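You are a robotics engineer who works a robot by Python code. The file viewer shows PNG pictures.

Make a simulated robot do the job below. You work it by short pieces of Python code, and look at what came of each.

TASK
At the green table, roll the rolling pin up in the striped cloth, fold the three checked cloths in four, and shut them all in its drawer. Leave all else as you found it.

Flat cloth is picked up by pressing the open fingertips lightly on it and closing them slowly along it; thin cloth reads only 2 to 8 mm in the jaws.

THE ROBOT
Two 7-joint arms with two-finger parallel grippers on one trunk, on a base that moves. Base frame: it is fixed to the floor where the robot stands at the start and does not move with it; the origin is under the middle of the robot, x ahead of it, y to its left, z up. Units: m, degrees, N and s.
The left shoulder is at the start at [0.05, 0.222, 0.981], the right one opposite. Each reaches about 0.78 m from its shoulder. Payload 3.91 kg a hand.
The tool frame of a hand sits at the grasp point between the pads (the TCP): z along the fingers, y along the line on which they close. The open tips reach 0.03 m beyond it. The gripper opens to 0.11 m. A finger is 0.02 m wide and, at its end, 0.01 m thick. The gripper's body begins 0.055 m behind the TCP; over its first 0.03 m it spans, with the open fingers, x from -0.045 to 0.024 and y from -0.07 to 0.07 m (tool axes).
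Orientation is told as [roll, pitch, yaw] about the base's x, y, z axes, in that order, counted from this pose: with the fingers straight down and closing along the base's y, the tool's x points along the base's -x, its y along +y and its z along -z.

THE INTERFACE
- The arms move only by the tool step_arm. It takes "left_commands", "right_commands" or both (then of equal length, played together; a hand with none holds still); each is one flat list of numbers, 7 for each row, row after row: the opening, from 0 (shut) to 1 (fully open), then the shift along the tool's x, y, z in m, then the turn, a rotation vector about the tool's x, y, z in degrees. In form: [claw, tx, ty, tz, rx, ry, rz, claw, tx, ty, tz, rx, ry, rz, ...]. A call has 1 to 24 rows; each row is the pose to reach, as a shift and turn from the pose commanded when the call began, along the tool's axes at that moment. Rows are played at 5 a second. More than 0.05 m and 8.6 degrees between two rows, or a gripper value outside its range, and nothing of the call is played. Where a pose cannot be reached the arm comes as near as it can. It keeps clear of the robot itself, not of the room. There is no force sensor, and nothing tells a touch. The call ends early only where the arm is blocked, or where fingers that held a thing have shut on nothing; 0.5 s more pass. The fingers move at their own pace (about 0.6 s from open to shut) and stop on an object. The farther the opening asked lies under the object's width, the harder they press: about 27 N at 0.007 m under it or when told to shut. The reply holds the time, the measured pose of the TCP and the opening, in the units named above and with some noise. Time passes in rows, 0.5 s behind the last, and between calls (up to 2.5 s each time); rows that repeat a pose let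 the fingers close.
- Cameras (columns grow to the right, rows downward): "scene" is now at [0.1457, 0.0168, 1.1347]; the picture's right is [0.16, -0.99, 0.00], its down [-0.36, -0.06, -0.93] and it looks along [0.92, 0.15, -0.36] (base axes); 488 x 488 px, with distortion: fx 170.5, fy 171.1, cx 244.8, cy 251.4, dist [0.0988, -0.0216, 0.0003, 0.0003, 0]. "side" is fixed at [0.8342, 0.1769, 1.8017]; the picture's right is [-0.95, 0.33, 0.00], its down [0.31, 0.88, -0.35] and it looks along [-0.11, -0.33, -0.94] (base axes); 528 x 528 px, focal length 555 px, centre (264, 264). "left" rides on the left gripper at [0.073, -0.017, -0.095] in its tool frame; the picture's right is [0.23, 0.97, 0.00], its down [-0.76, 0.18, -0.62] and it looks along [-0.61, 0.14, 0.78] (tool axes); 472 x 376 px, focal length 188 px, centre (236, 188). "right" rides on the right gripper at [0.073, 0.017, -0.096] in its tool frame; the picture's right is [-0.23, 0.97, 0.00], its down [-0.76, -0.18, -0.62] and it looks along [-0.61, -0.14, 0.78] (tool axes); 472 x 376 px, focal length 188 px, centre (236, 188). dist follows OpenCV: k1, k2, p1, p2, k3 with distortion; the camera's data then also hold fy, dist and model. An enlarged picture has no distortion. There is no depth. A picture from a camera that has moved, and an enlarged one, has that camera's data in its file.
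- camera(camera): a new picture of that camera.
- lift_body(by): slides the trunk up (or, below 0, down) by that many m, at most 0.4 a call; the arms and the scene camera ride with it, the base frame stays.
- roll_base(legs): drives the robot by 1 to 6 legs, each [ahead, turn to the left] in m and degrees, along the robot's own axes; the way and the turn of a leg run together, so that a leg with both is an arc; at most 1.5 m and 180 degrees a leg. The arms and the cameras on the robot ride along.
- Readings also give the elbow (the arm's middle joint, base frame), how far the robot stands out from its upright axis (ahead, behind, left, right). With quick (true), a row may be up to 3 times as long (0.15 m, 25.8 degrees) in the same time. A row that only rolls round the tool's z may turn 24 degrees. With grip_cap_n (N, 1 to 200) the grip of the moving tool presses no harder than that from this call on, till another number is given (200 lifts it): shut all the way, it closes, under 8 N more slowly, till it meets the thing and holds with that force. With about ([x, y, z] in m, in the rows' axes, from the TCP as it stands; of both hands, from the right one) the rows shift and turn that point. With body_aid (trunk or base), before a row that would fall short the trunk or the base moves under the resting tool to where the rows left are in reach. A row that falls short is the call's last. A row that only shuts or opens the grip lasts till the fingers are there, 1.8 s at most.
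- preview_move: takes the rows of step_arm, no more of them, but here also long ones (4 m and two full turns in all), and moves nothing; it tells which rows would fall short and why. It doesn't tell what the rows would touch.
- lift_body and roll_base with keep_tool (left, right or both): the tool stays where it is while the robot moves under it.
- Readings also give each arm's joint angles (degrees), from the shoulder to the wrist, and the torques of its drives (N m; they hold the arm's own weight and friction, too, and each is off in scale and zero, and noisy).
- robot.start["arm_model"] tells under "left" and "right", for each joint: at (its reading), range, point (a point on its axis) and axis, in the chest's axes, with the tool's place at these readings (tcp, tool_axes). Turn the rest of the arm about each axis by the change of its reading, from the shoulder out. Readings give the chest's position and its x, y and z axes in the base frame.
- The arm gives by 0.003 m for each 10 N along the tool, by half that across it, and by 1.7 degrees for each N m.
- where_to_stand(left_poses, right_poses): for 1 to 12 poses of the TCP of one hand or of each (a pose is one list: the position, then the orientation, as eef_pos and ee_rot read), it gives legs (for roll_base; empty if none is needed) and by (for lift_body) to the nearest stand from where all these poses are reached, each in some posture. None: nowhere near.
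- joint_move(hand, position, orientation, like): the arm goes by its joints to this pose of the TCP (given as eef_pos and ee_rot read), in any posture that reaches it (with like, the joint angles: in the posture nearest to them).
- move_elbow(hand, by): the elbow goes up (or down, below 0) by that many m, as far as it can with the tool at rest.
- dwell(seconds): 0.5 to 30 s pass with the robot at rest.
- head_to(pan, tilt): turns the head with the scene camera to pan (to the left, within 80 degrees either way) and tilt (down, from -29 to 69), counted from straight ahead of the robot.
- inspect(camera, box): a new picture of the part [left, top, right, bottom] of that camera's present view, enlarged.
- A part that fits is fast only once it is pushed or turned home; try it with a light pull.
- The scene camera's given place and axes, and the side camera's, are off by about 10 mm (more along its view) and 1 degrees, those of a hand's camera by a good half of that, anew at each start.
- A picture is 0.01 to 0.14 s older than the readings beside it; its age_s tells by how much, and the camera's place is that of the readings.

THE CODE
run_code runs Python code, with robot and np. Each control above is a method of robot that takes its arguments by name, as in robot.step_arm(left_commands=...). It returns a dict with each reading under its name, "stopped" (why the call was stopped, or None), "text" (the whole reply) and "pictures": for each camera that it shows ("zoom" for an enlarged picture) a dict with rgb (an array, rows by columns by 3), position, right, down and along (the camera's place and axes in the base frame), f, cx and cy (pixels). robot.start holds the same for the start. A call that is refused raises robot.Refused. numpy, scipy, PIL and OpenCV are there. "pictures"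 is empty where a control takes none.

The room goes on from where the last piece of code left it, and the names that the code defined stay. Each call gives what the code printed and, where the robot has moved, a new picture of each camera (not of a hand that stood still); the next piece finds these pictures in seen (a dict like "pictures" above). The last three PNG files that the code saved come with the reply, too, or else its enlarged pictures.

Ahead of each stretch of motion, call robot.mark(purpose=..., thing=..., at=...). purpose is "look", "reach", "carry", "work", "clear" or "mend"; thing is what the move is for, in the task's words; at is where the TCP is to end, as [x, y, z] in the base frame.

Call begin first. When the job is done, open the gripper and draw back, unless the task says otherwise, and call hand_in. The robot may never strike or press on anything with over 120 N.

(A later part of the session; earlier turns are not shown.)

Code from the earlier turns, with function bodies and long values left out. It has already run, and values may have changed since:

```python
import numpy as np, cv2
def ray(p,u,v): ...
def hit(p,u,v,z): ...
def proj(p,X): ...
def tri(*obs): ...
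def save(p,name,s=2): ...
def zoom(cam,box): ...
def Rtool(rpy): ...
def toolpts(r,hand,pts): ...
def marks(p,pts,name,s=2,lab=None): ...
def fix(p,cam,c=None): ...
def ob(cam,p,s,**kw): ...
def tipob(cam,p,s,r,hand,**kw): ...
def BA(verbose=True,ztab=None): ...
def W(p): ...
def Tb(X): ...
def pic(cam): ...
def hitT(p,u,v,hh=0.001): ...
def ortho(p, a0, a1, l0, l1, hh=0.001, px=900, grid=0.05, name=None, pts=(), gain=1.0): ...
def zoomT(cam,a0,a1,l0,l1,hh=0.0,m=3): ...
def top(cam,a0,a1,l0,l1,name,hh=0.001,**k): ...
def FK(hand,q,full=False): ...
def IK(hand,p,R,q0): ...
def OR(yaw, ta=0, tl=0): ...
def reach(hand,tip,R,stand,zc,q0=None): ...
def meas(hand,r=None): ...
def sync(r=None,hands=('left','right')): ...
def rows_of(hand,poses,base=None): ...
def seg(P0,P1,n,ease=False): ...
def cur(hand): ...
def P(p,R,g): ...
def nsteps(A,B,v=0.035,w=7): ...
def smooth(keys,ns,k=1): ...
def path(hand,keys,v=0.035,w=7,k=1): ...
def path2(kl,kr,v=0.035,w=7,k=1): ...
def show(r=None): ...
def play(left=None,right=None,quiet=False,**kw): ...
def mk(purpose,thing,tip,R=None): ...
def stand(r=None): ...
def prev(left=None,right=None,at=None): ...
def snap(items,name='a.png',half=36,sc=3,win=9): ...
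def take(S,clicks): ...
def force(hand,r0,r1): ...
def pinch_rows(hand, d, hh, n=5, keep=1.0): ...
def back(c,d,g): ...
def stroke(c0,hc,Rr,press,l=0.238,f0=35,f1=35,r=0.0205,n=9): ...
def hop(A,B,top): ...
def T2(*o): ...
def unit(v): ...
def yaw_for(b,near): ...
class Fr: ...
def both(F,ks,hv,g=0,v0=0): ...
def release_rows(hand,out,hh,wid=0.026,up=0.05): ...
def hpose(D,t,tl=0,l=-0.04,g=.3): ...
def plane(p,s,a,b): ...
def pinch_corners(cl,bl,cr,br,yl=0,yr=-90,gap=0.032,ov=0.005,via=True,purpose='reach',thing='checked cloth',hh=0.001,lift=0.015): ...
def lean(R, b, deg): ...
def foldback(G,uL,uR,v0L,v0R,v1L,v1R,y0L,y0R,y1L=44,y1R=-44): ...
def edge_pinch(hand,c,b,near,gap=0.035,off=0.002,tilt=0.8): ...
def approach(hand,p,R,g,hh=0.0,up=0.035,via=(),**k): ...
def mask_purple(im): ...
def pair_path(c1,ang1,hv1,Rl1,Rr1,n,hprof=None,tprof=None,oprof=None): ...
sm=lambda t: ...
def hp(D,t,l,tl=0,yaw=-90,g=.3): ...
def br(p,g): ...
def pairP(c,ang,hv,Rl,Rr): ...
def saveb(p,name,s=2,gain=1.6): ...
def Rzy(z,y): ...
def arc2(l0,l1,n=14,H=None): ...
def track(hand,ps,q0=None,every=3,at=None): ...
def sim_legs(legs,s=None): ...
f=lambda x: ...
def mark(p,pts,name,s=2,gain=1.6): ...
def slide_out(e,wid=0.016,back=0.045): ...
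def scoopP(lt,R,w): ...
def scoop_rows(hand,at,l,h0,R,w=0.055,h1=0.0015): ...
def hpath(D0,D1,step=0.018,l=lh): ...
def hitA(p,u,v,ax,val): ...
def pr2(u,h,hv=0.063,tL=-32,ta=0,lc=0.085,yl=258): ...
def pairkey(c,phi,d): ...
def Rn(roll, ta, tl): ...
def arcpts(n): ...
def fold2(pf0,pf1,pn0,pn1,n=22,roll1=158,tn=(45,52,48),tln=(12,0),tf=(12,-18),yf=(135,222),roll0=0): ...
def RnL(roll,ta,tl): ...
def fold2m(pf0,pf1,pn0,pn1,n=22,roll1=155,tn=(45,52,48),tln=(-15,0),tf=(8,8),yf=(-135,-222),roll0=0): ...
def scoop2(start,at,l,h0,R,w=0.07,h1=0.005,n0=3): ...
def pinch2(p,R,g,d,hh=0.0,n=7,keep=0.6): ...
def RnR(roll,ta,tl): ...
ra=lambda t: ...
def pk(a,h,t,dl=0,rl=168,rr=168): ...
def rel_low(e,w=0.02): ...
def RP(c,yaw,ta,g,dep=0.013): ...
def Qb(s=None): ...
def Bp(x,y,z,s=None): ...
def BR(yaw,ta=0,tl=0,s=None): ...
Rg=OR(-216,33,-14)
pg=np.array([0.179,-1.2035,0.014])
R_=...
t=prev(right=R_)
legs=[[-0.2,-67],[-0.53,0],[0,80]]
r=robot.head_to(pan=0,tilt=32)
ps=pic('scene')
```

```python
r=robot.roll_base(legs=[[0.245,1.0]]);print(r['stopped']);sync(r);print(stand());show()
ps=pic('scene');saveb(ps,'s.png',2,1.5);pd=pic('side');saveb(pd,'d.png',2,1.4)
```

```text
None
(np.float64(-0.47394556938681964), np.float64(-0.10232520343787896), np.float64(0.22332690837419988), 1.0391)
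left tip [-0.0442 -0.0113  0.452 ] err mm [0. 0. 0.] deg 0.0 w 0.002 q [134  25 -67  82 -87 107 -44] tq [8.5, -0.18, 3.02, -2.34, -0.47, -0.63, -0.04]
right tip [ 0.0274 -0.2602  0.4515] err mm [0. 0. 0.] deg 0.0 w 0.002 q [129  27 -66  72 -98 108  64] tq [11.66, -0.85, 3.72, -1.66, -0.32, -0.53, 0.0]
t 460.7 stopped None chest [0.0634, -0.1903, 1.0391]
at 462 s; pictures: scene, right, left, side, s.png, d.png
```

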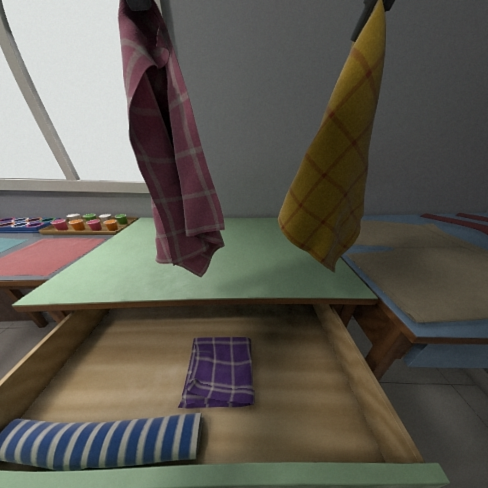

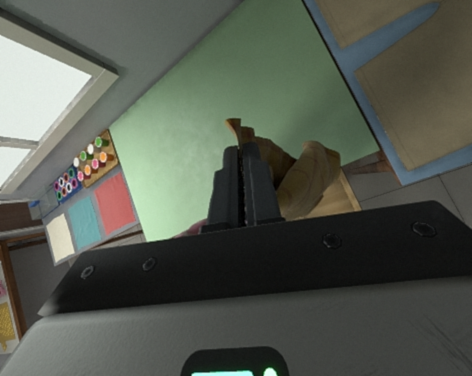

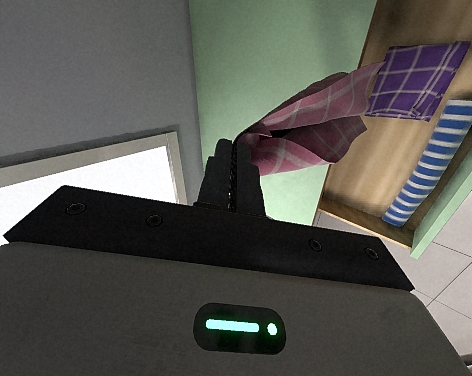

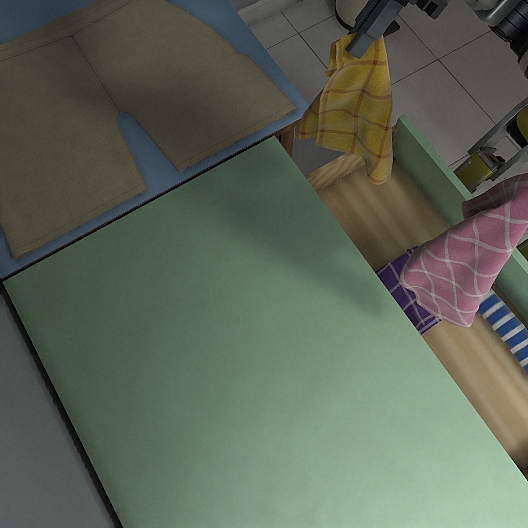

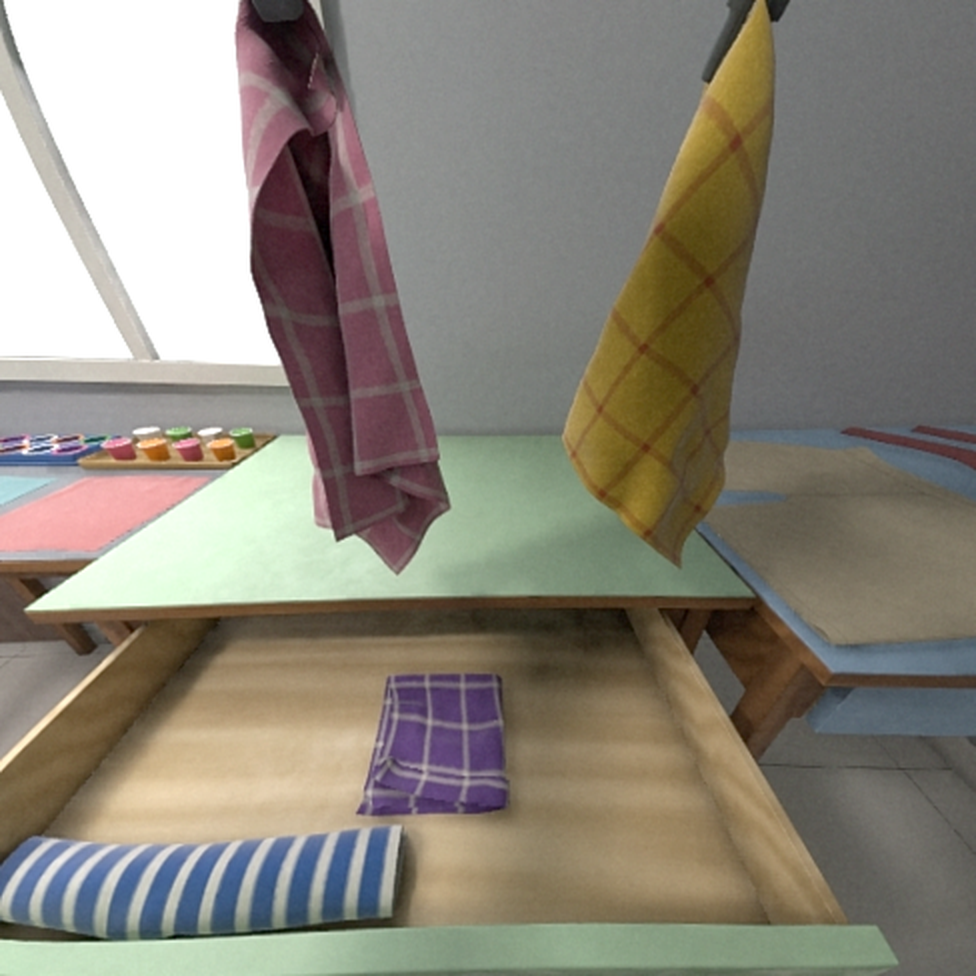

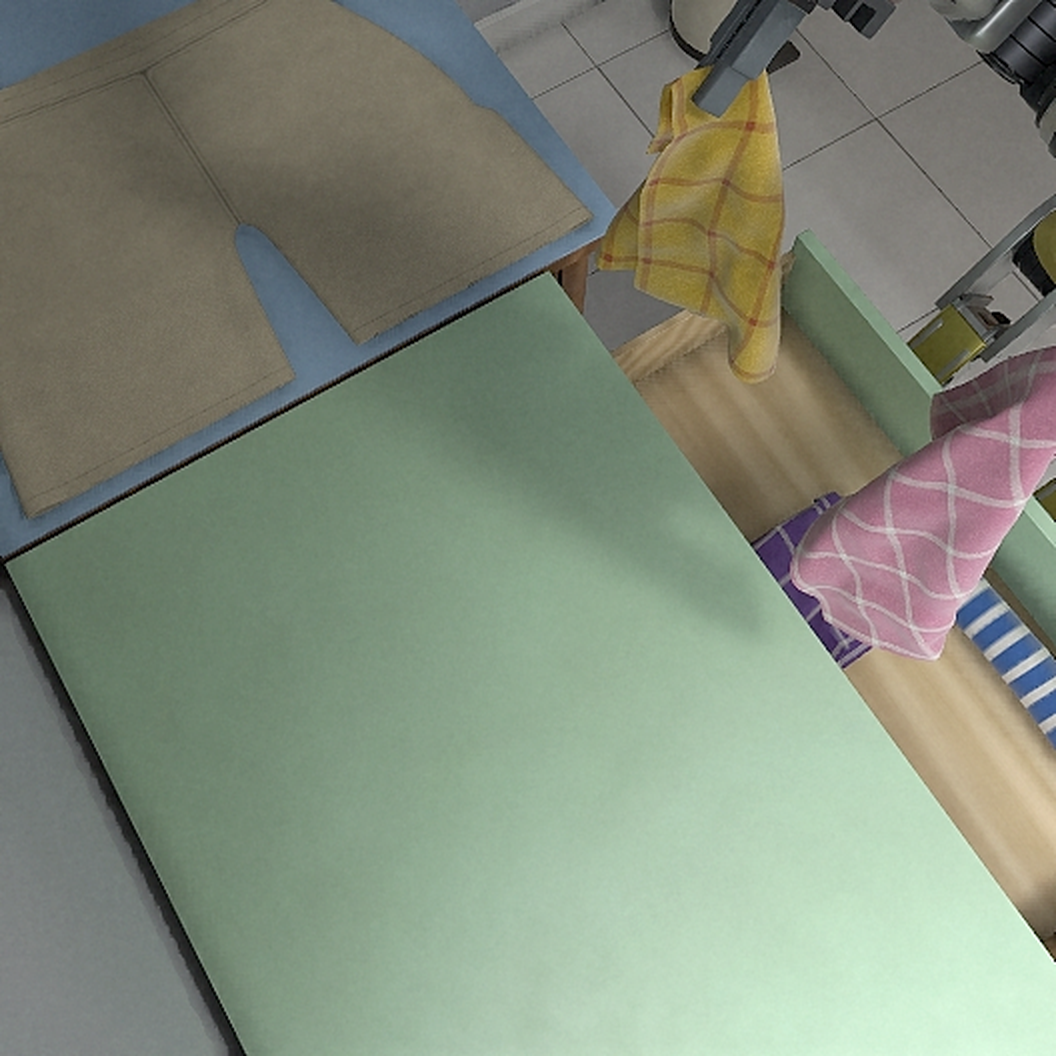

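```python
print(hitA(ps,199,286.5,0,-0.044),hitA(ps,340,284,0,0.027))
RLc=cur('left')[1];RRc=cur('right')[1]
kl=[P((-0.07,0.11,0.41),OR(80,40,0),0),P((-0.08,0.21,0.335),OR(85,38,4),0),P((-0.05,0.22,0.305),OR(85,36,4),0),P((0.03,0.22,0.275),OR(85,34,4),0),P((0.11,0.22,0.24),OR(85,34,4),0),P((0.17,0.22,0.195),OR(85,34,4),0)]
kr=[P((-0.06,-0.19,0.42),OR(-196,40,10),0),P((-0.09,-0.10,0.335),OR(-190,38,14),0),P((-0.06,-0.08,0.305),OR(-186,36,14),0),P((0.02,-0.08,0.275),OR(-184,34,14),0),P((0.10,-0.08,0.24),OR(-182,34,14),0),P((0.16,-0.08,0.195),OR(-180,34,14),0)]
L,R_=path2(kl,kr,v=0.032);print(len(L));t=prev(L,R_)
if 'every row' in t:
    mk('carry','pink and yellow checked cloths',R_[-1][0],R_[-1][1])
    r20=play(L,R_)
    zs=zoomT('scene',-0.06,0.2,-0.2,0.34);saveb(zs,'zs.png',2,1.5)
    zd=top('side',-0.12,0.3,-0.25,0.36,'td.png',grid=0.05,gain=1.2)
```

```text
[-0.044  -0.0095  0.0825] [ 0.027  -0.3635  0.0236]
19
every row is in reach
left tip [0.1703 0.2204 0.1951] err mm [0.3 0.4 0.1] deg 0.3 w 0.002 q [111  43 -95  69 -97  76 -68] tq [12.92, -3.55, 5.19, -1.02, -0.29, -0.78, -0.09]
right tip [ 0.1607 -0.0799  0.1948] err mm [ 0.7  0.1 -0.2] deg 0.2 w 0.002 q [106   9 -87  62 -99  72  56] tq [16.33, 0.16, 5.08, -1.23, -0.32, -0.56, 0.04]
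t 468.7 stopped None chest [0.0637, -0.1902, 1.0383]
at 470 s; pictures: scene, right, left, side, zs.png, td.png
```

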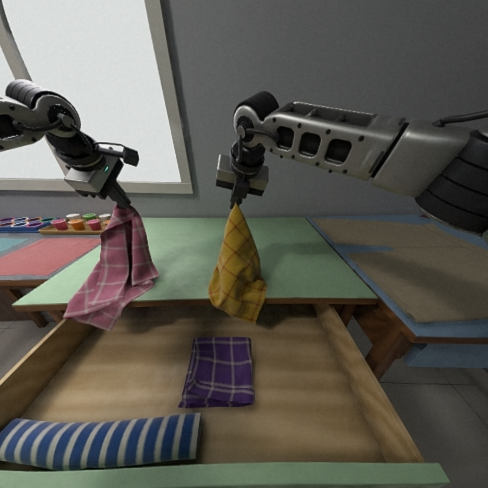

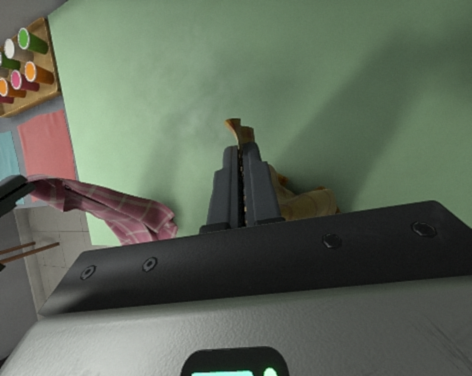

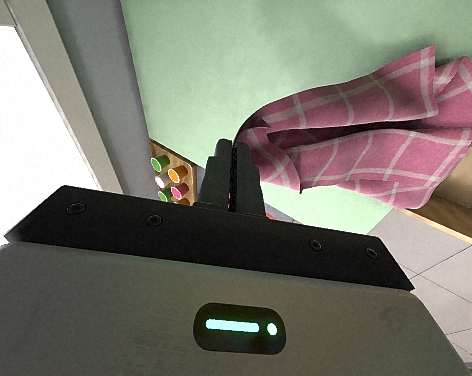

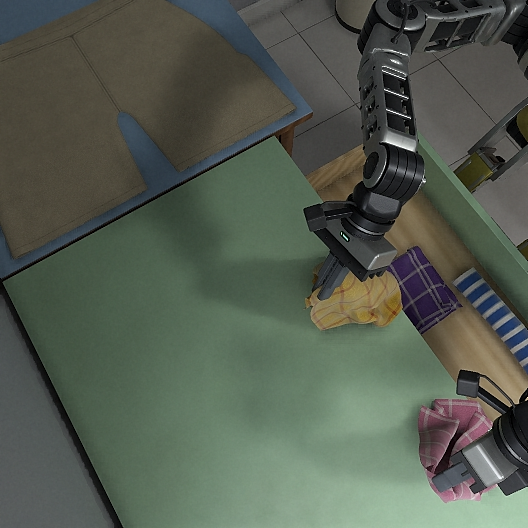

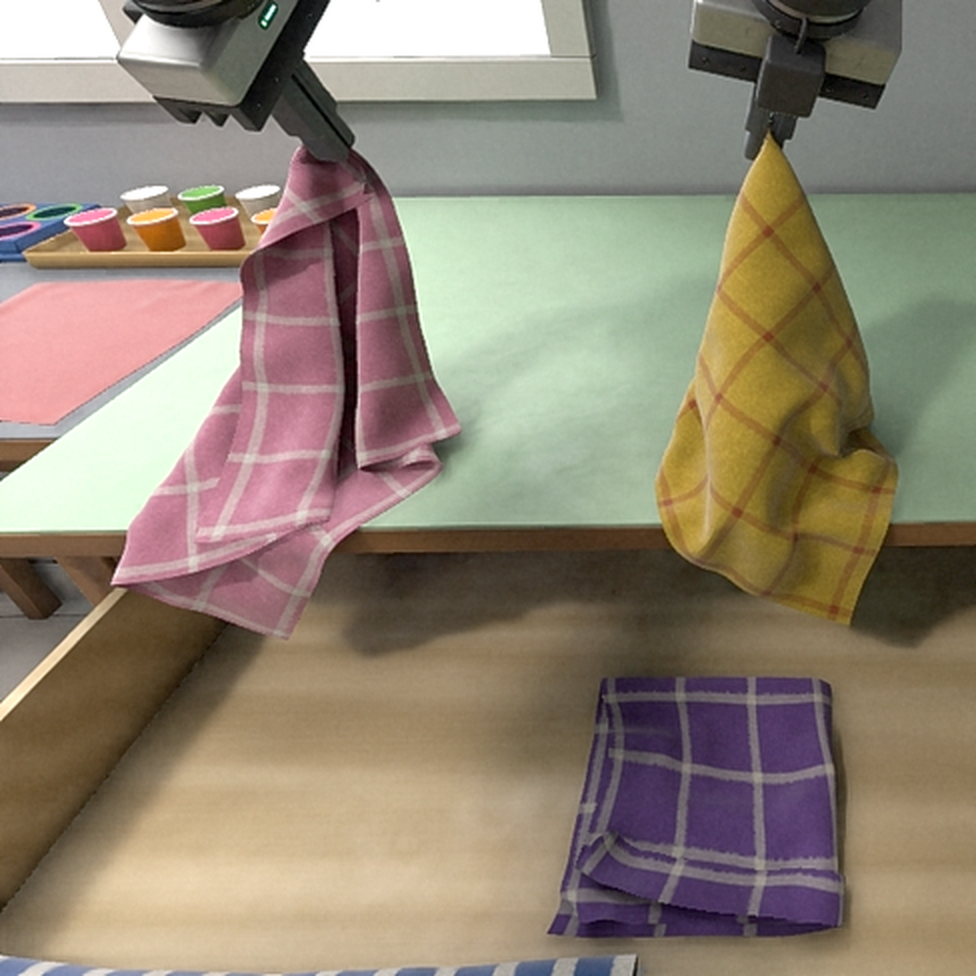

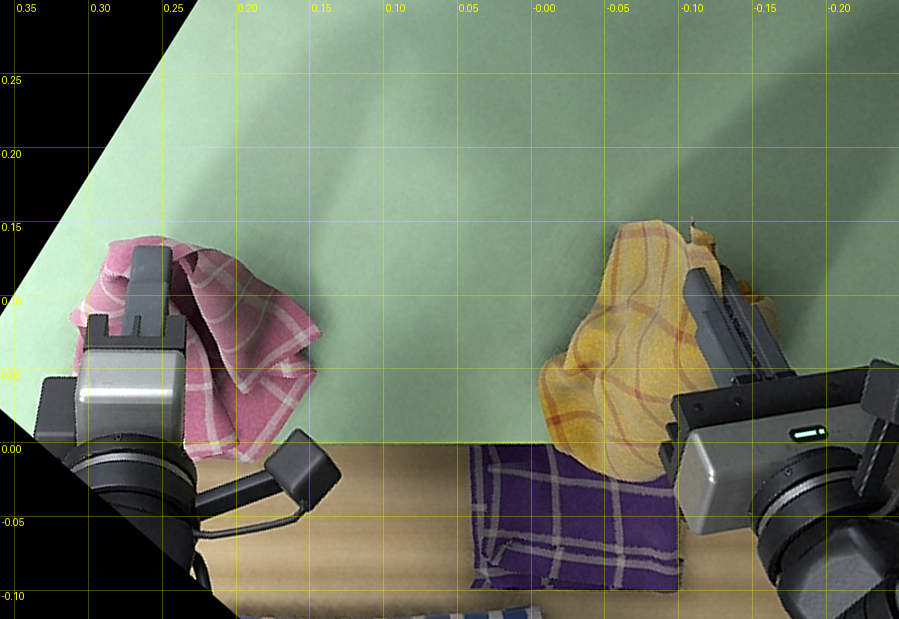

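```python
for n,(u,v) in dict(yc=(850,625),y_right_edge=(887,527),y_left=(740,590),pc=(288,637),p_right_edge=(340,535),p_left=(113,584)).items():
    print(n,[np.round(hitA(zs,u/2,v/2,0,a),3) for a in(-0.005,-0.02,-0.035)])
```

```text
yc [array([-0.005, -0.14 , -0.098]), array([-0.02 , -0.139, -0.077]), array([-0.035, -0.137, -0.057])]
y_right_edge [array([-0.005, -0.161,  0.   ]), array([-0.02 , -0.158,  0.016]), array([-0.035, -0.156,  0.032])]
y_left [array([-0.005, -0.064, -0.059]), array([-0.02 , -0.066, -0.04 ]), array([-0.035, -0.068, -0.021])]
pc [array([-0.005,  0.26 , -0.105]), array([-0.02 ,  0.243, -0.084]), array([-0.035,  0.226, -0.063])]
p_right_edge [array([-0.005,  0.188, -0.002]), array([-0.02 ,  0.174,  0.014]), array([-0.035,  0.16 ,  0.03 ])]
p_left [array([-0.005,  0.354, -0.047]), array([-0.02 ,  0.332, -0.028]), array([-0.035,  0.311, -0.01 ])]
at 470 s; pictures: none, as the robot has not moved
```

```python
def RH(bear,pitch):
    b_,p_=np.radians([bear,pitch]);z=np.array([np.cos(b_)*np.cos(p_),np.sin(b_)*np.cos(p_),-np.sin(p_)]);return Rzy(z,np.cross(z,[0,0,1.]))
kl=[P((0.226,0.22,0.185),OR(85,38,4),0),P((0.26,0.22,0.13),OR(85,42,4),0),P((0.265,0.22,0.09),OR(85,43,4),0)]
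kr=[P((0.216,-0.08,0.185),OR(-180,38,14),0),P((0.24,-0.08,0.13),OR(-178,41,15),0),P((0.24,-0.08,0.09),OR(-176,41,15),0)]
L,R_=path2(kl,kr,v=0.025)
RS=Rn(0,45,5);pre=scoopP((-0.055,-0.135,-0.04),RS,0.075)
kl=[L[-1],P(L[-1][0],L[-1][1],0.25),P((0.235,0.215,0.12),OR(88,45,2),0.35),P((0.16,0.17,0.16),OR(100,52,-12),0.45),P((0.06,0.10,0.16),RH(-42,24),0.45),P((0.01,0.07,0.14),RH(-50,18),0.45)]
kr=[R_[-1],P(R_[-1][0],R_[-1][1],0.25),P((0.215,-0.085,0.125),OR(-168,41,14),0.35),P((0.10,-0.12,0.13),OR(-130,42,10),0.5),P((-0.03,-0.14,0.05),OR(-95,45,6),0.68),pre]
ns=[2]+[max(nsteps(a,b,0.035,8),nsteps(c,d,0.035,8)) for a,b,c,d in zip(kl[1:-1],kl[2:],kr[1:-1],kr[2:])]
L2=smooth(kl,ns);R2=smooth(kr,ns);print(len(L),len(L2))
track('left',L+L2,every=4);track('right',R_+R2,every=4);t=prev(L+L2,R_+R2)
if 'every row' in t:
    play(L+L2[:2],R_+R2[:2],quiet=True)
    mk('reach','yellow checked cloth',(-0.008,-0.135,0.008),RS)
    r21=play(L2[2:],R2[2:])
    zs=zoomT('scene',-0.06,0.2,-0.2,0.34);saveb(zs,'zs.png',2,1.5)
    zd=top('side',-0.12,0.3,-0.25,0.36,'td.png',grid=0.05,gain=1.2)
    zr=fix(zoom('right',[120,60,360,250]),'right');saveb(zr,'zr.png',2,1.6)
```

```text
8 19
0 [110.  41. -95.  65. -98.  73. -70.] 0.0 elbow [-0.201  0.301  0.299] wrist [0.062 0.206 0.371]
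4 [ 102.   34.  -95.   51. -100.   60.  -74.] 0.0 elbow [-0.173  0.271  0.274] wrist [0.105 0.206 0.315]
8 [  96.   33.  -97.   50. -103.   51.  -72.] 0.0 elbow [-0.167  0.268  0.245] wrist [0.115 0.206 0.25 ]
12 [ 100.   45.  -95.   72. -106.   53.  -56.] 0.0 elbow [-0.205  0.319  0.258] wrist [0.061 0.209 0.28 ]
16 [ 100.   58.  -91.   94. -109.   49.  -36.] 0.0 elbow [-0.253  0.362  0.252] wrist [-0.011  0.21   0.289]
20 [ 97.  66. -87. 103. -94.  43. -21.] 0.0 elbow [-0.286  0.384  0.239] wrist [-0.048  0.227  0.283]
24 [ 91.  74. -86. 114. -83.  29.  -5.] 0.0 elbow [-0.326  0.402  0.224] wrist [-0.092  0.233  0.247]
26 [ 83.  79. -85. 122. -69.  19. -25.] 0.0 elbow [-0.351  0.409  0.213] wrist [-0.124  0.23   0.208]
0 [105.   7. -87.  57. -99.  69.  53.] 0.0 elbow [-0.136 -0.339  0.3  ] wrist [ 0.053 -0.13   0.365]
4 [  99.    2.  -89.   44. -103.   59.   46.] 0.0 elbow [-0.129 -0.313  0.269] wrist [ 0.092 -0.131  0.31 ]
8 [  94.    2.  -92.   46. -106.   52.   46.] 0.0 elbow [-0.125 -0.316  0.24 ] wrist [ 0.097 -0.132  0.249]
12 [ 101.   11.  -94.   67. -109.   59.   43.] 0.0 elbow [-0.132 -0.363  0.273] wrist [ 0.049 -0.138  0.287]
16 [ 108.   23. -100.   96. -113.   65.   32.] 0.0 elbow [-0.154 -0.421  0.305] wrist [-0.045 -0.154  0.288]
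20 [ 110.   26. -106.  114. -121.   70.   31.] 0.0 elbow [-0.161 -0.435  0.311] wrist [-0.115 -0.157  0.248]
24 [ 110.   23. -114.  128. -131.   75.   31.] 0.0 elbow [-0.157 -0.425  0.31 ] wrist [-0.181 -0.16   0.199]
26 [ 104.   19. -120.  125. -141.   75.   30.] 0.0 elbow [-0.142 -0.404  0.28 ] wrist [-0.184 -0.154  0.141]
every row is in reach
left tip [0.0106 0.0706 0.1406] err mm [0.6 0.6 0.6] deg 0.4 w 0.05 q [ 83  79 -85 122 -69  18 -24] tq [6.9, 0.32, 5.88, -0.06, 0.16, -1.04, -0.1]
right tip [-0.028  -0.1351 -0.0141] err mm [ 0.5 -0.1 -0.6] deg 0.3 w 0.0751 q [ 103   19 -120  125 -141   76   30] tq [12.21, 0.12, 5.1, -0.34, -0.44, 0.25, 0.06]
t 476.2 stopped None chest [0.0639, -0.1901, 1.0392]
at 476 s; pictures: scene, right, left, side, zs.png, td.png, zr.png
```

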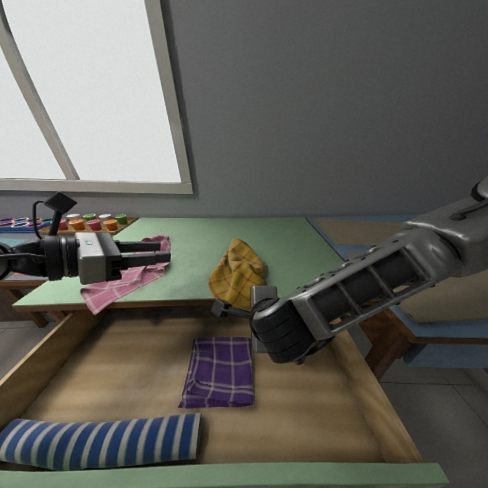

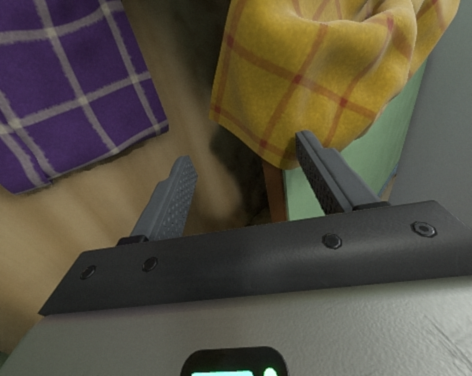

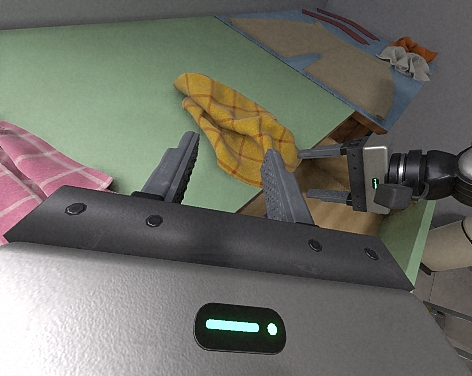

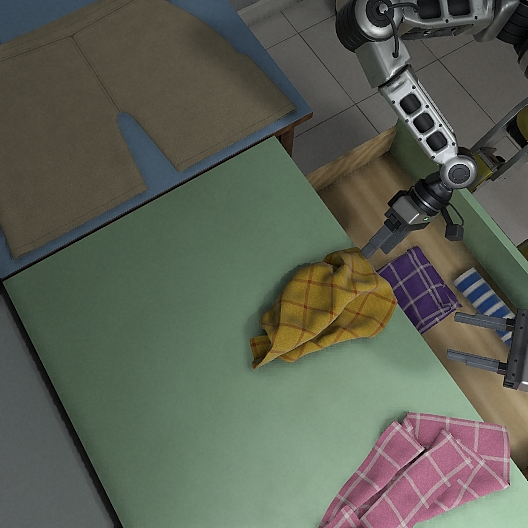

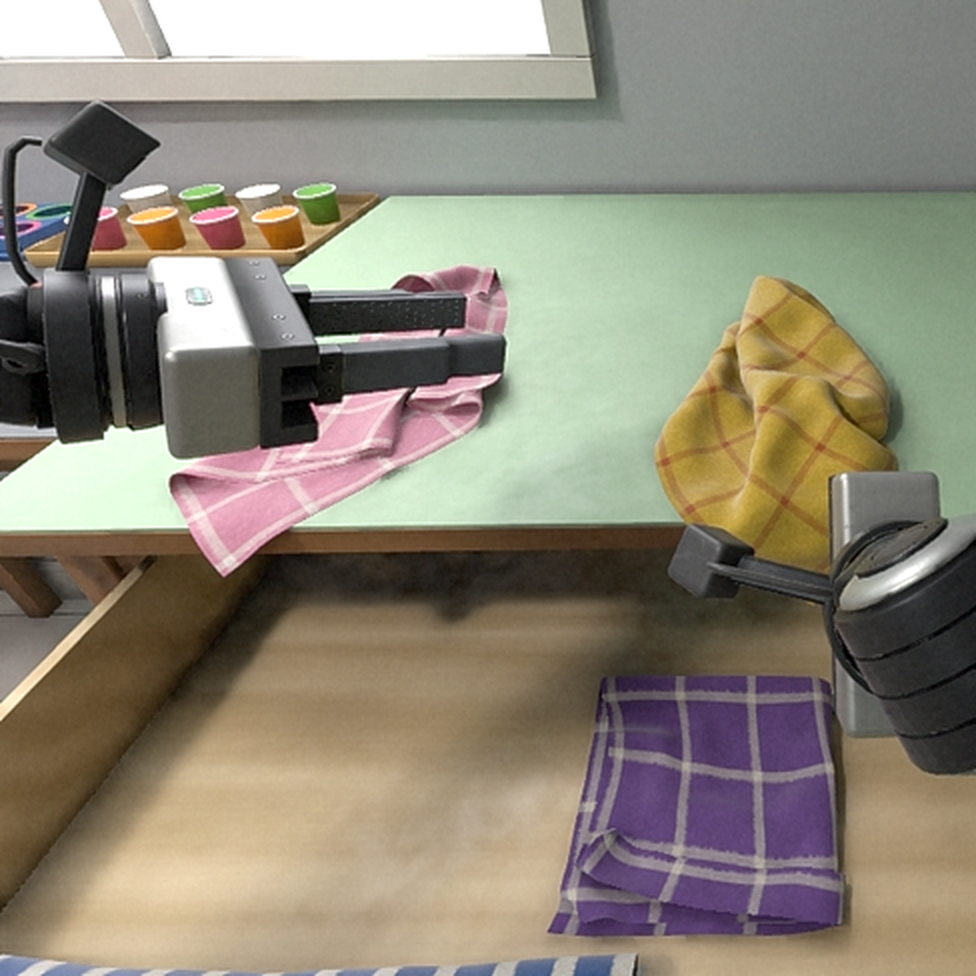

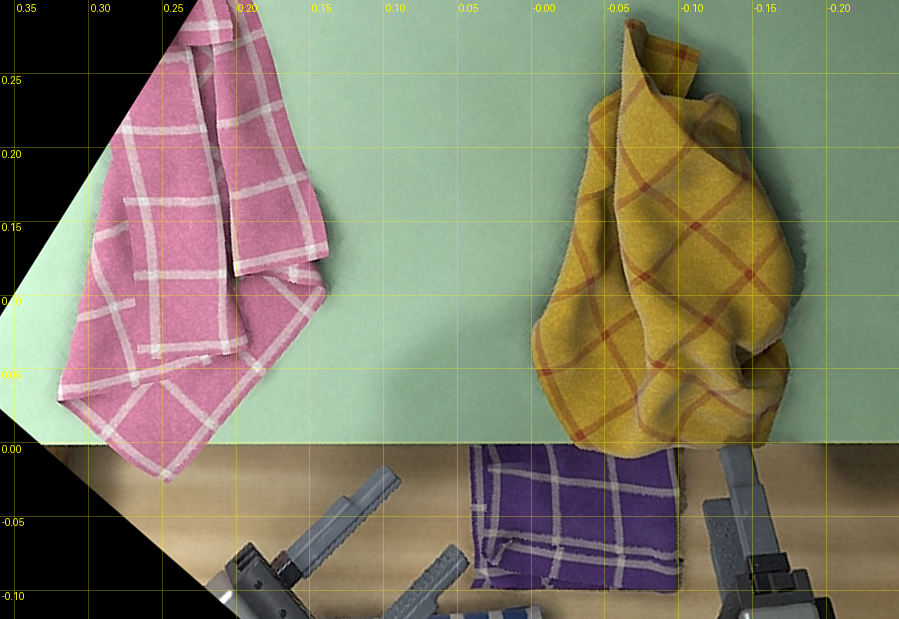

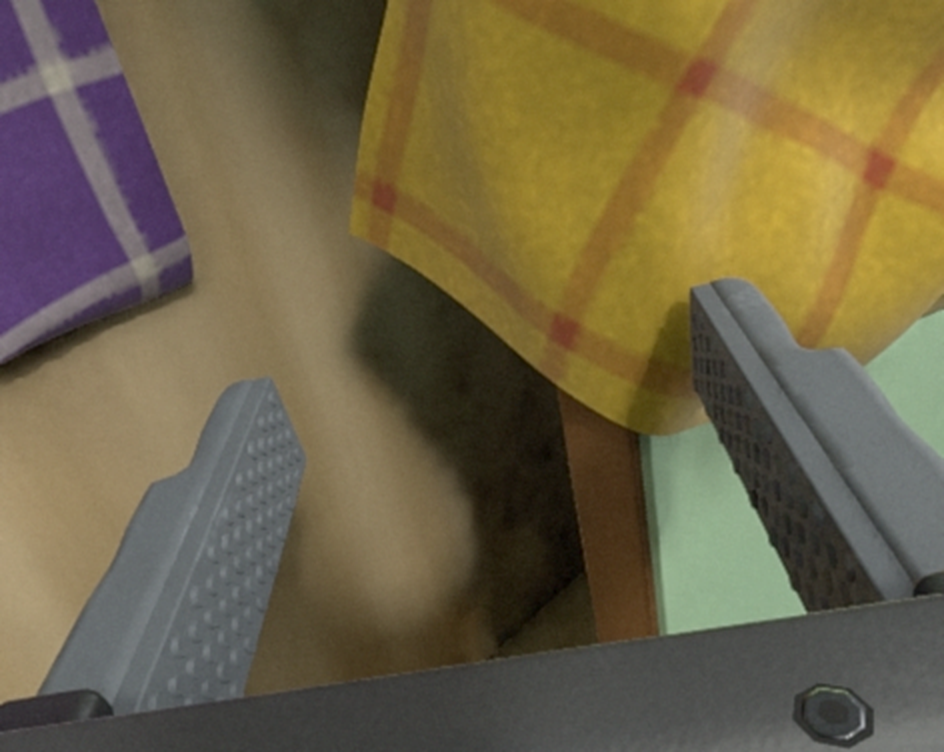

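```python
zl=fix(zoom('left',[255,120,335,200]),'left');saveb(zl,'zl.png',2,1.4)
zs=zoomT('scene',-0.06,0.02,-0.17,-0.05,hh=-0.03);saveb(zs,'zs.png',2,1.6)
for n,(u,v) in dict(c=(350,236),x0=(384,197),x1=(565,331),x2=(695,77),hem_edge=(645,432)).items():
    print(n,[np.round(hitA(zr,u/2,v/2,0,a),3) for a in(-0.005,-0.015,-0.025)])
```

```text
c [array([-0.005, -0.117, -0.078]), array([-0.015, -0.113, -0.063]), array([-0.025, -0.11 , -0.048])]
x0 [array([-0.005, -0.108, -0.06 ]), array([-0.015, -0.105, -0.047]), array([-0.025, -0.102, -0.033])]
x1 [array([-0.005, -0.134, -0.013]), array([-0.015, -0.129, -0.004]), array([-0.025, -0.124,  0.005])]
x2 [array([-0.005, -0.093,  0.018]), array([-0.015, -0.092,  0.024]), array([-0.025, -0.09 ,  0.031])]
hem_edge [array([-0.005, -0.154,  0.004]), array([-0.015, -0.147,  0.012]), array([-0.025, -0.139,  0.019])]
at 476 s; pictures: zl.png, zs.png
```

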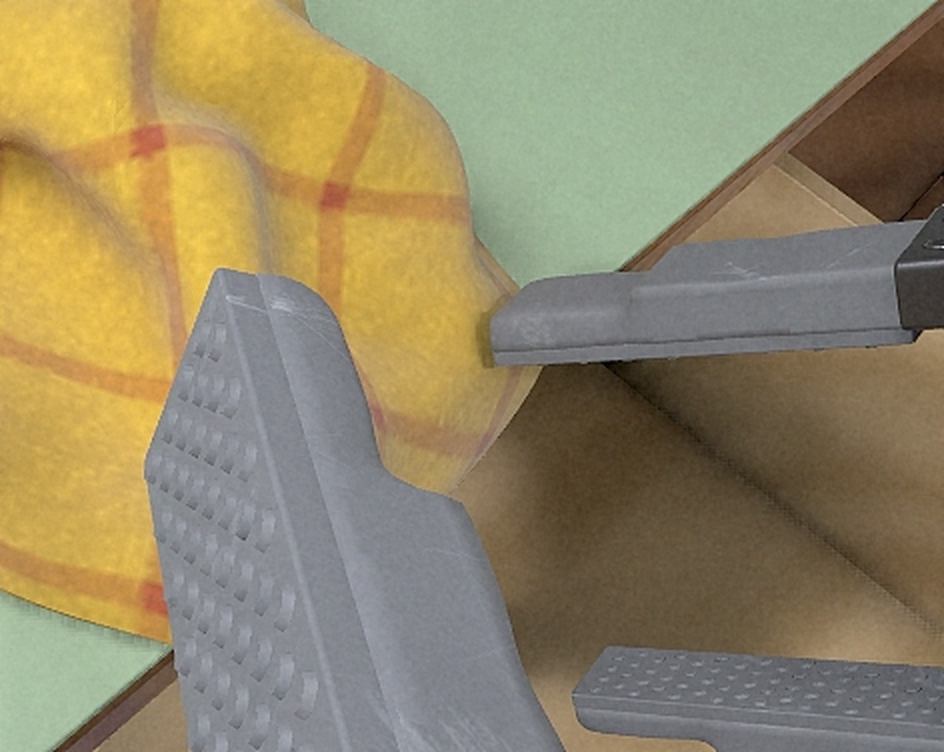

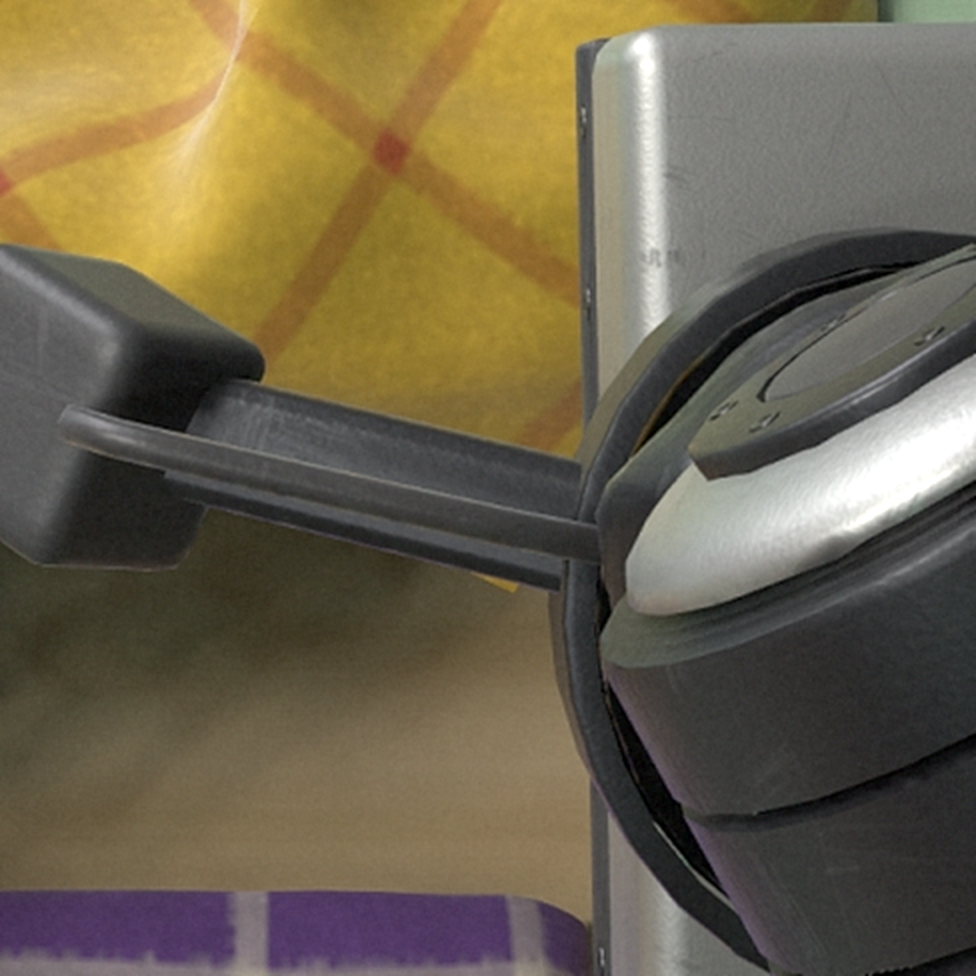

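```python
print(T2((zr,2,350,236),(zs,2,514,590)))
RS=Rn(0,45,-13)
def upP(ut,R,w):
    up=R[:,1]*np.sign(R[2,1]);return P(np.array(ut)-up*w/2,R,w/0.11)
R_=seg(cur('right'),upP((0.008,-0.116,0.016),RS,0.075),3)+[upP((0.009,-0.116,0.007),RS,0.075),upP((0.010,-0.116,0.003),RS,0.075)]
R_+=seg(R_[-1],upP((0.041,-0.116,0.003),RS,0.075),4)
track('right',R_,every=4);t=prev(right=R_)
r22=play(right=R_);print(force('right',r21,r22))
zr=fix(zoom('right',[120,60,360,250]),'right');saveb(zr,'zr.png',2,1.6)
zs=zoomT('scene',-0.06,0.02,-0.17,-0.05,hh=-0.03);saveb(zs,'zs.png',2,1.6)
```

```text
(array([-0.0135, -0.1138, -0.0652]), [0.0001, 0.0001])
0 [ 103.   14. -118.  121. -135.   81.   30.] 0.0 elbow [-0.134 -0.376  0.278] wrist [-0.181 -0.125  0.143]
4 [ 100.    2. -117.  109. -126.   90.   29.] 0.0 elbow [-0.128 -0.317  0.266] wrist [-0.168 -0.067  0.128]
8 [ 100.    3. -118.  103. -127.   86.   24.] 0.0 elbow [-0.128 -0.321  0.265] wrist [-0.137 -0.067  0.128]
every row is in reach
left tip [0.0105 0.0704 0.1404] err mm [0.5 0.4 0.4] deg 0.2 w 0.05 q [ 83  79 -85 122 -69  19 -24] tq [7.51, 0.93, 5.59, 0.08, 0.1, -1.16, -0.09]
right tip [ 0.0157 -0.1164 -0.0222] err mm [ 1.3 -0.4  1.3] deg 0.5 w 0.0755 q [ 101    3 -118  103 -126   86   25] tq [11.86, 0.21, 4.34, -1.14, -0.17, 0.13, 0.03]
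t 478.3 stopped None chest [0.0637, -0.1901, 1.0385]
[-2.6226 -0.1147  2.5579]
at 479 s; pictures: scene, right, side, zr.png, zs.png
```

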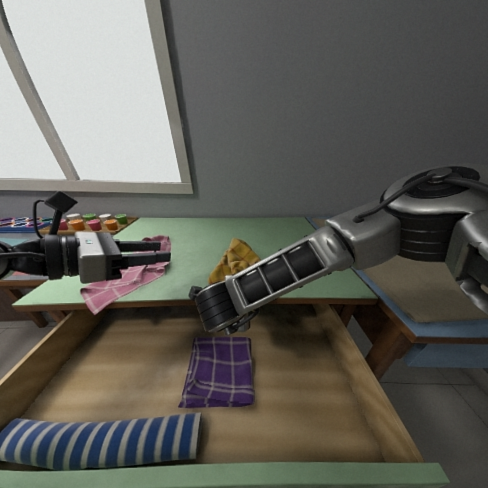

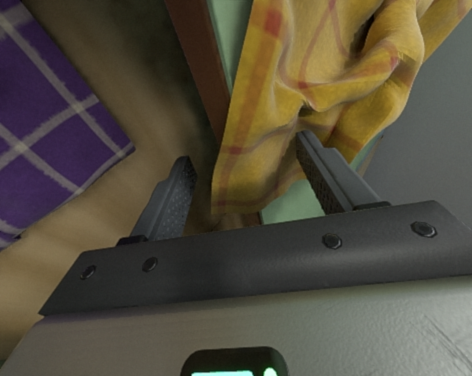

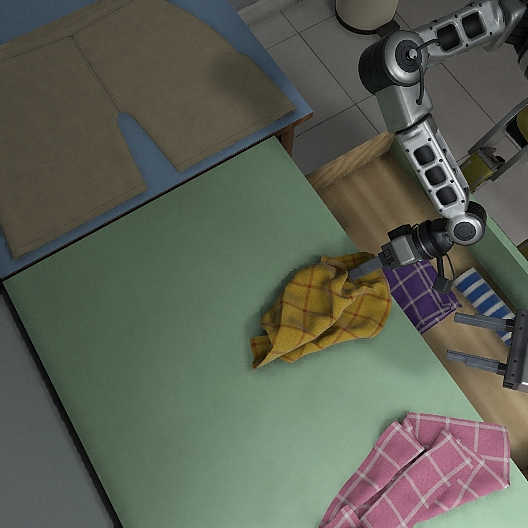

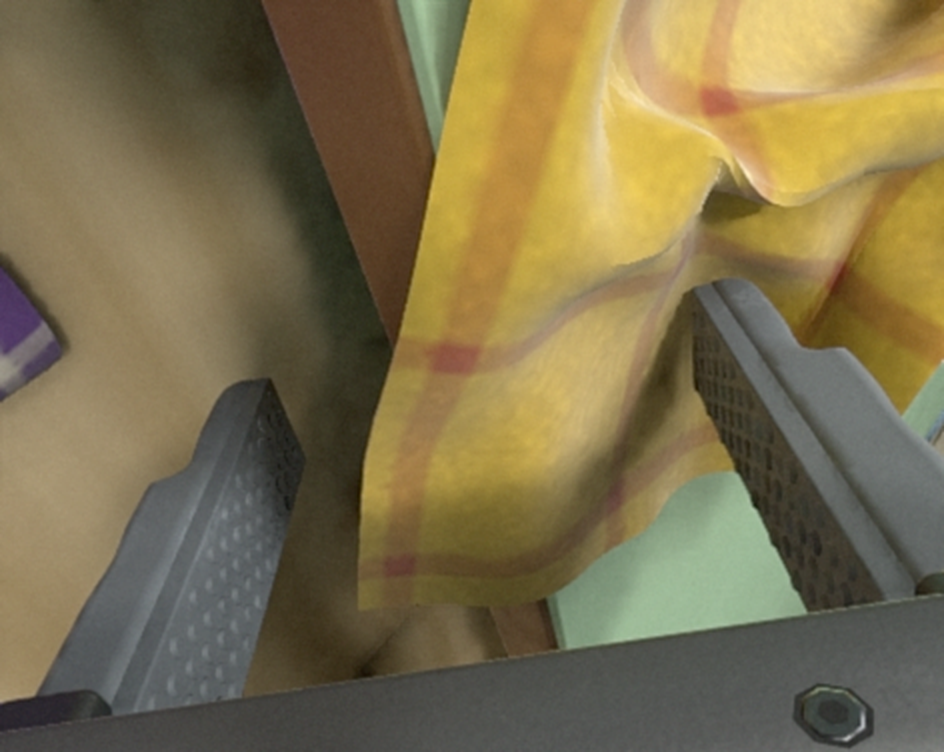

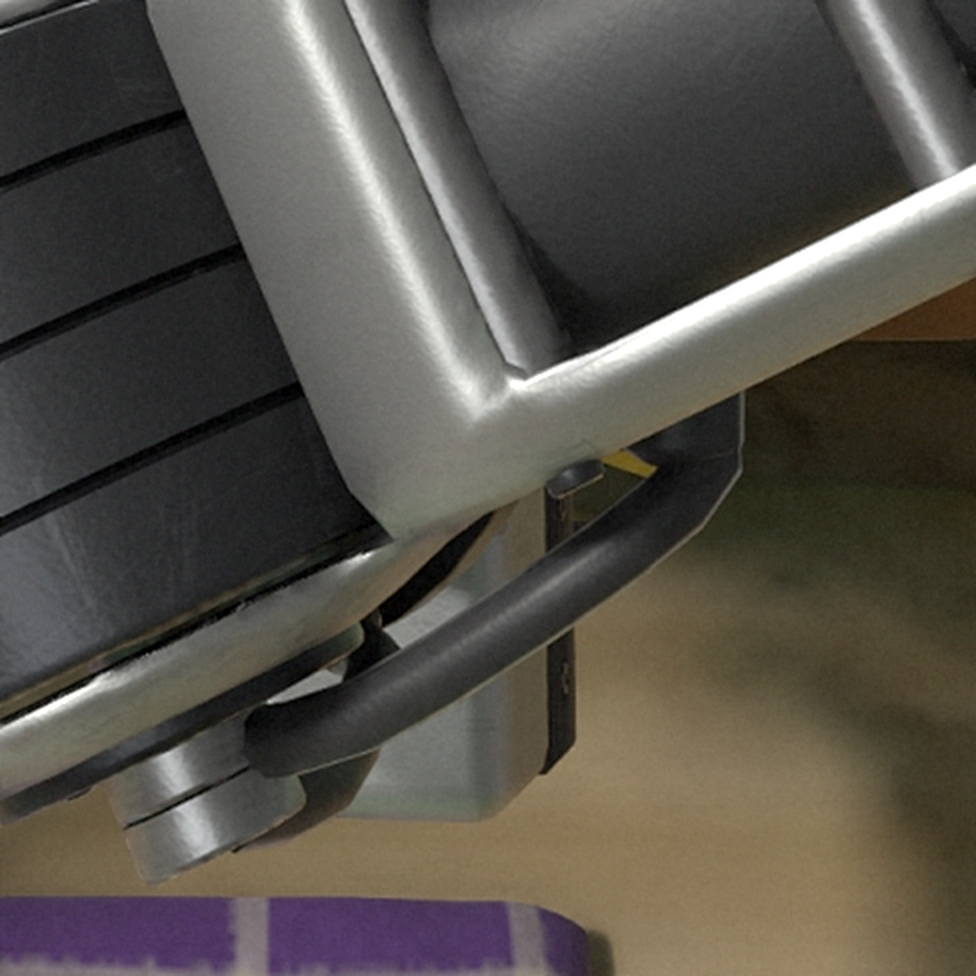

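```python
print(T2((zr,2,360,608),(zs,2,662,480)))
for n,(u,v) in dict(c=(360,608),hem_r_edge=(548,597),hem_l1=(392,352),hem_l2=(437,150)).items():
    print(n,[np.round(hitA(zr,u/2,v/2,0,a),3) for a in(0,-0.01,-0.02,-0.03)])
print(hitT(zr,662/2,505/2,0.003),hitT(zr,730/2,470/2,0.003))
zl=fix(zoom('left',[255,120,335,200]),'left');saveb(zl,'zl.png',2,1.4)
zd=zoomT('side',-0.05,0.06,-0.18,-0.06);saveb(zd,'zd.png',2,1.5)
```

```text
(array([-0.0278, -0.1353, -0.0205]), [0.0001, 0.0001])
c [array([ 0.   , -0.273, -0.116]), array([-0.01 , -0.223, -0.082]), array([-0.02 , -0.173, -0.047]), array([-0.03 , -0.124, -0.012])]
hem_r_edge [array([ 0.   , -0.151, -0.   ]), array([-0.01 , -0.126,  0.011]), array([-0.02 , -0.1  ,  0.023]), array([-0.03 , -0.075,  0.034])]
hem_l1 [array([ 0.   , -0.096, -0.023]), array([-0.01 , -0.082, -0.007]), array([-0.02 , -0.067,  0.009]), array([-0.03 , -0.053,  0.025])]
hem_l2 [array([ 0.   , -0.06 , -0.001]), array([-0.01 , -0.052,  0.011]), array([-0.02 , -0.045,  0.023]), array([-0.03 , -0.038,  0.034])]
[ 0.0355 -0.1584  0.003 ] [ 0.0668 -0.1787  0.003 ]
at 479 s; pictures: zl.png, zd.png
```

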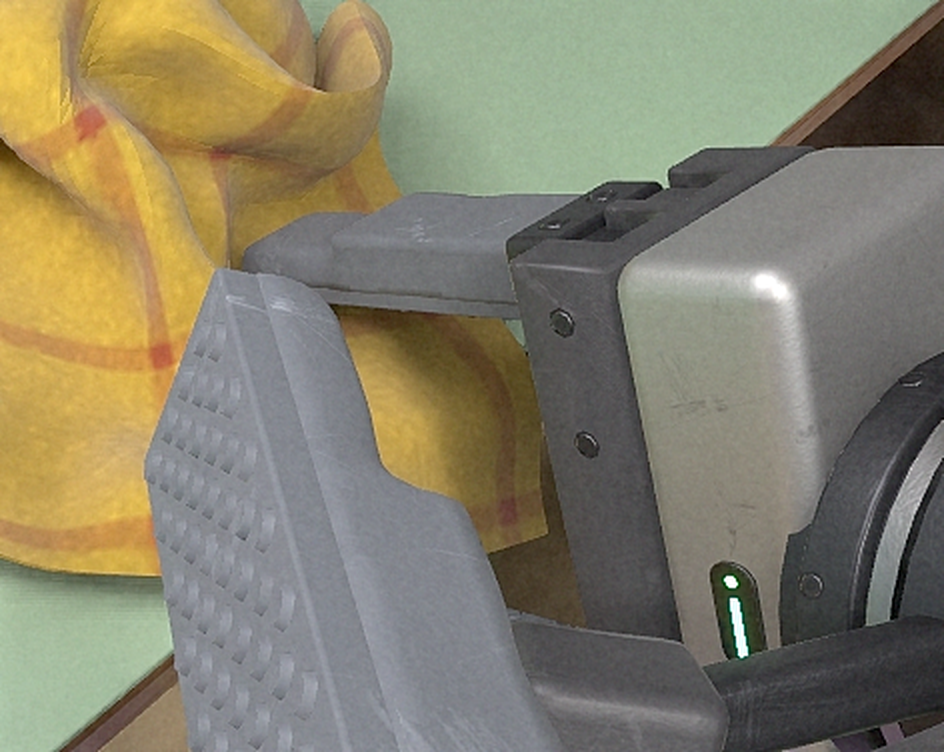

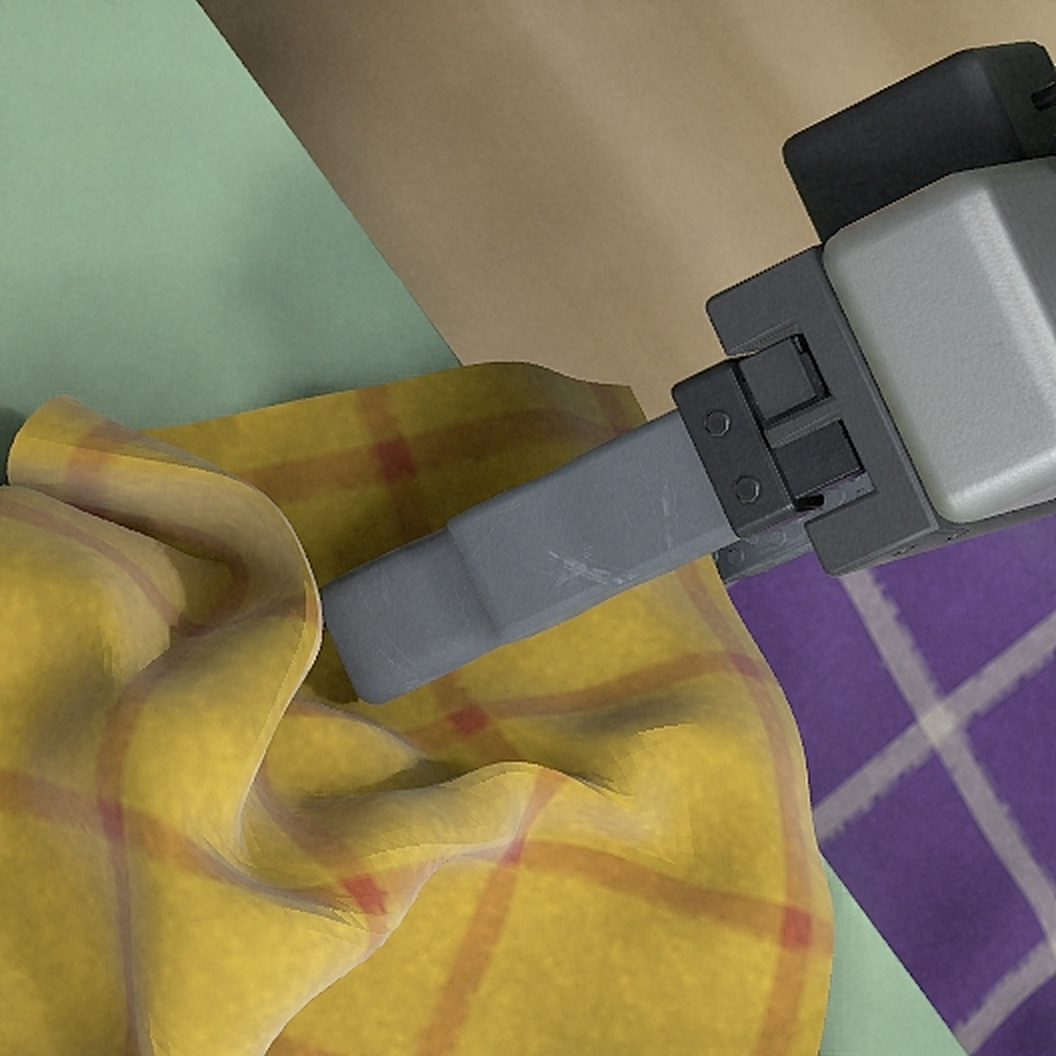

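```python
m=scoopP((-0.012,-0.125,-0.038),RS,0.075)
R_=[m]+scoop2(m,-0.0095,-0.1335,-0.032,RS,w=0.072,h1=0.008,n0=1)
t=prev(right=R_)
r23=play(right=R_);print(force('right',r21,r23))
zr=fix(zoom('right',[150,70,330,210]),'right');saveb(zr,'zr.png',2,1.6)
zd=zoomT('side',-0.05,0.06,-0.18,-0.06);saveb(zd,'zd.png',2,1.5)
```

```text
every row is in reach
left tip [0.0107 0.0704 0.1405] err mm [0.7 0.4 0.5] deg 0.2 w 0.05 q [ 83  79 -85 122 -69  19 -24] tq [7.32, 1.09, 5.72, 0.07, 0.09, -1.18, -0.09]
right tip [-0.0077 -0.1342  0.0097] err mm [ 0.8 -0.7  0.6] deg 0.3 w 0.0024 q [ 106    7 -116  112 -123   89   26] tq [12.79, 0.37, 4.74, -0.99, -0.32, 0.38, 0.05]
t 481.2 stopped None chest [0.0638, -0.1901, 1.0385]
[-1.4521  0.617  -0.1812]
at 481 s; pictures: scene, right, side, zr.png, zd.png
```

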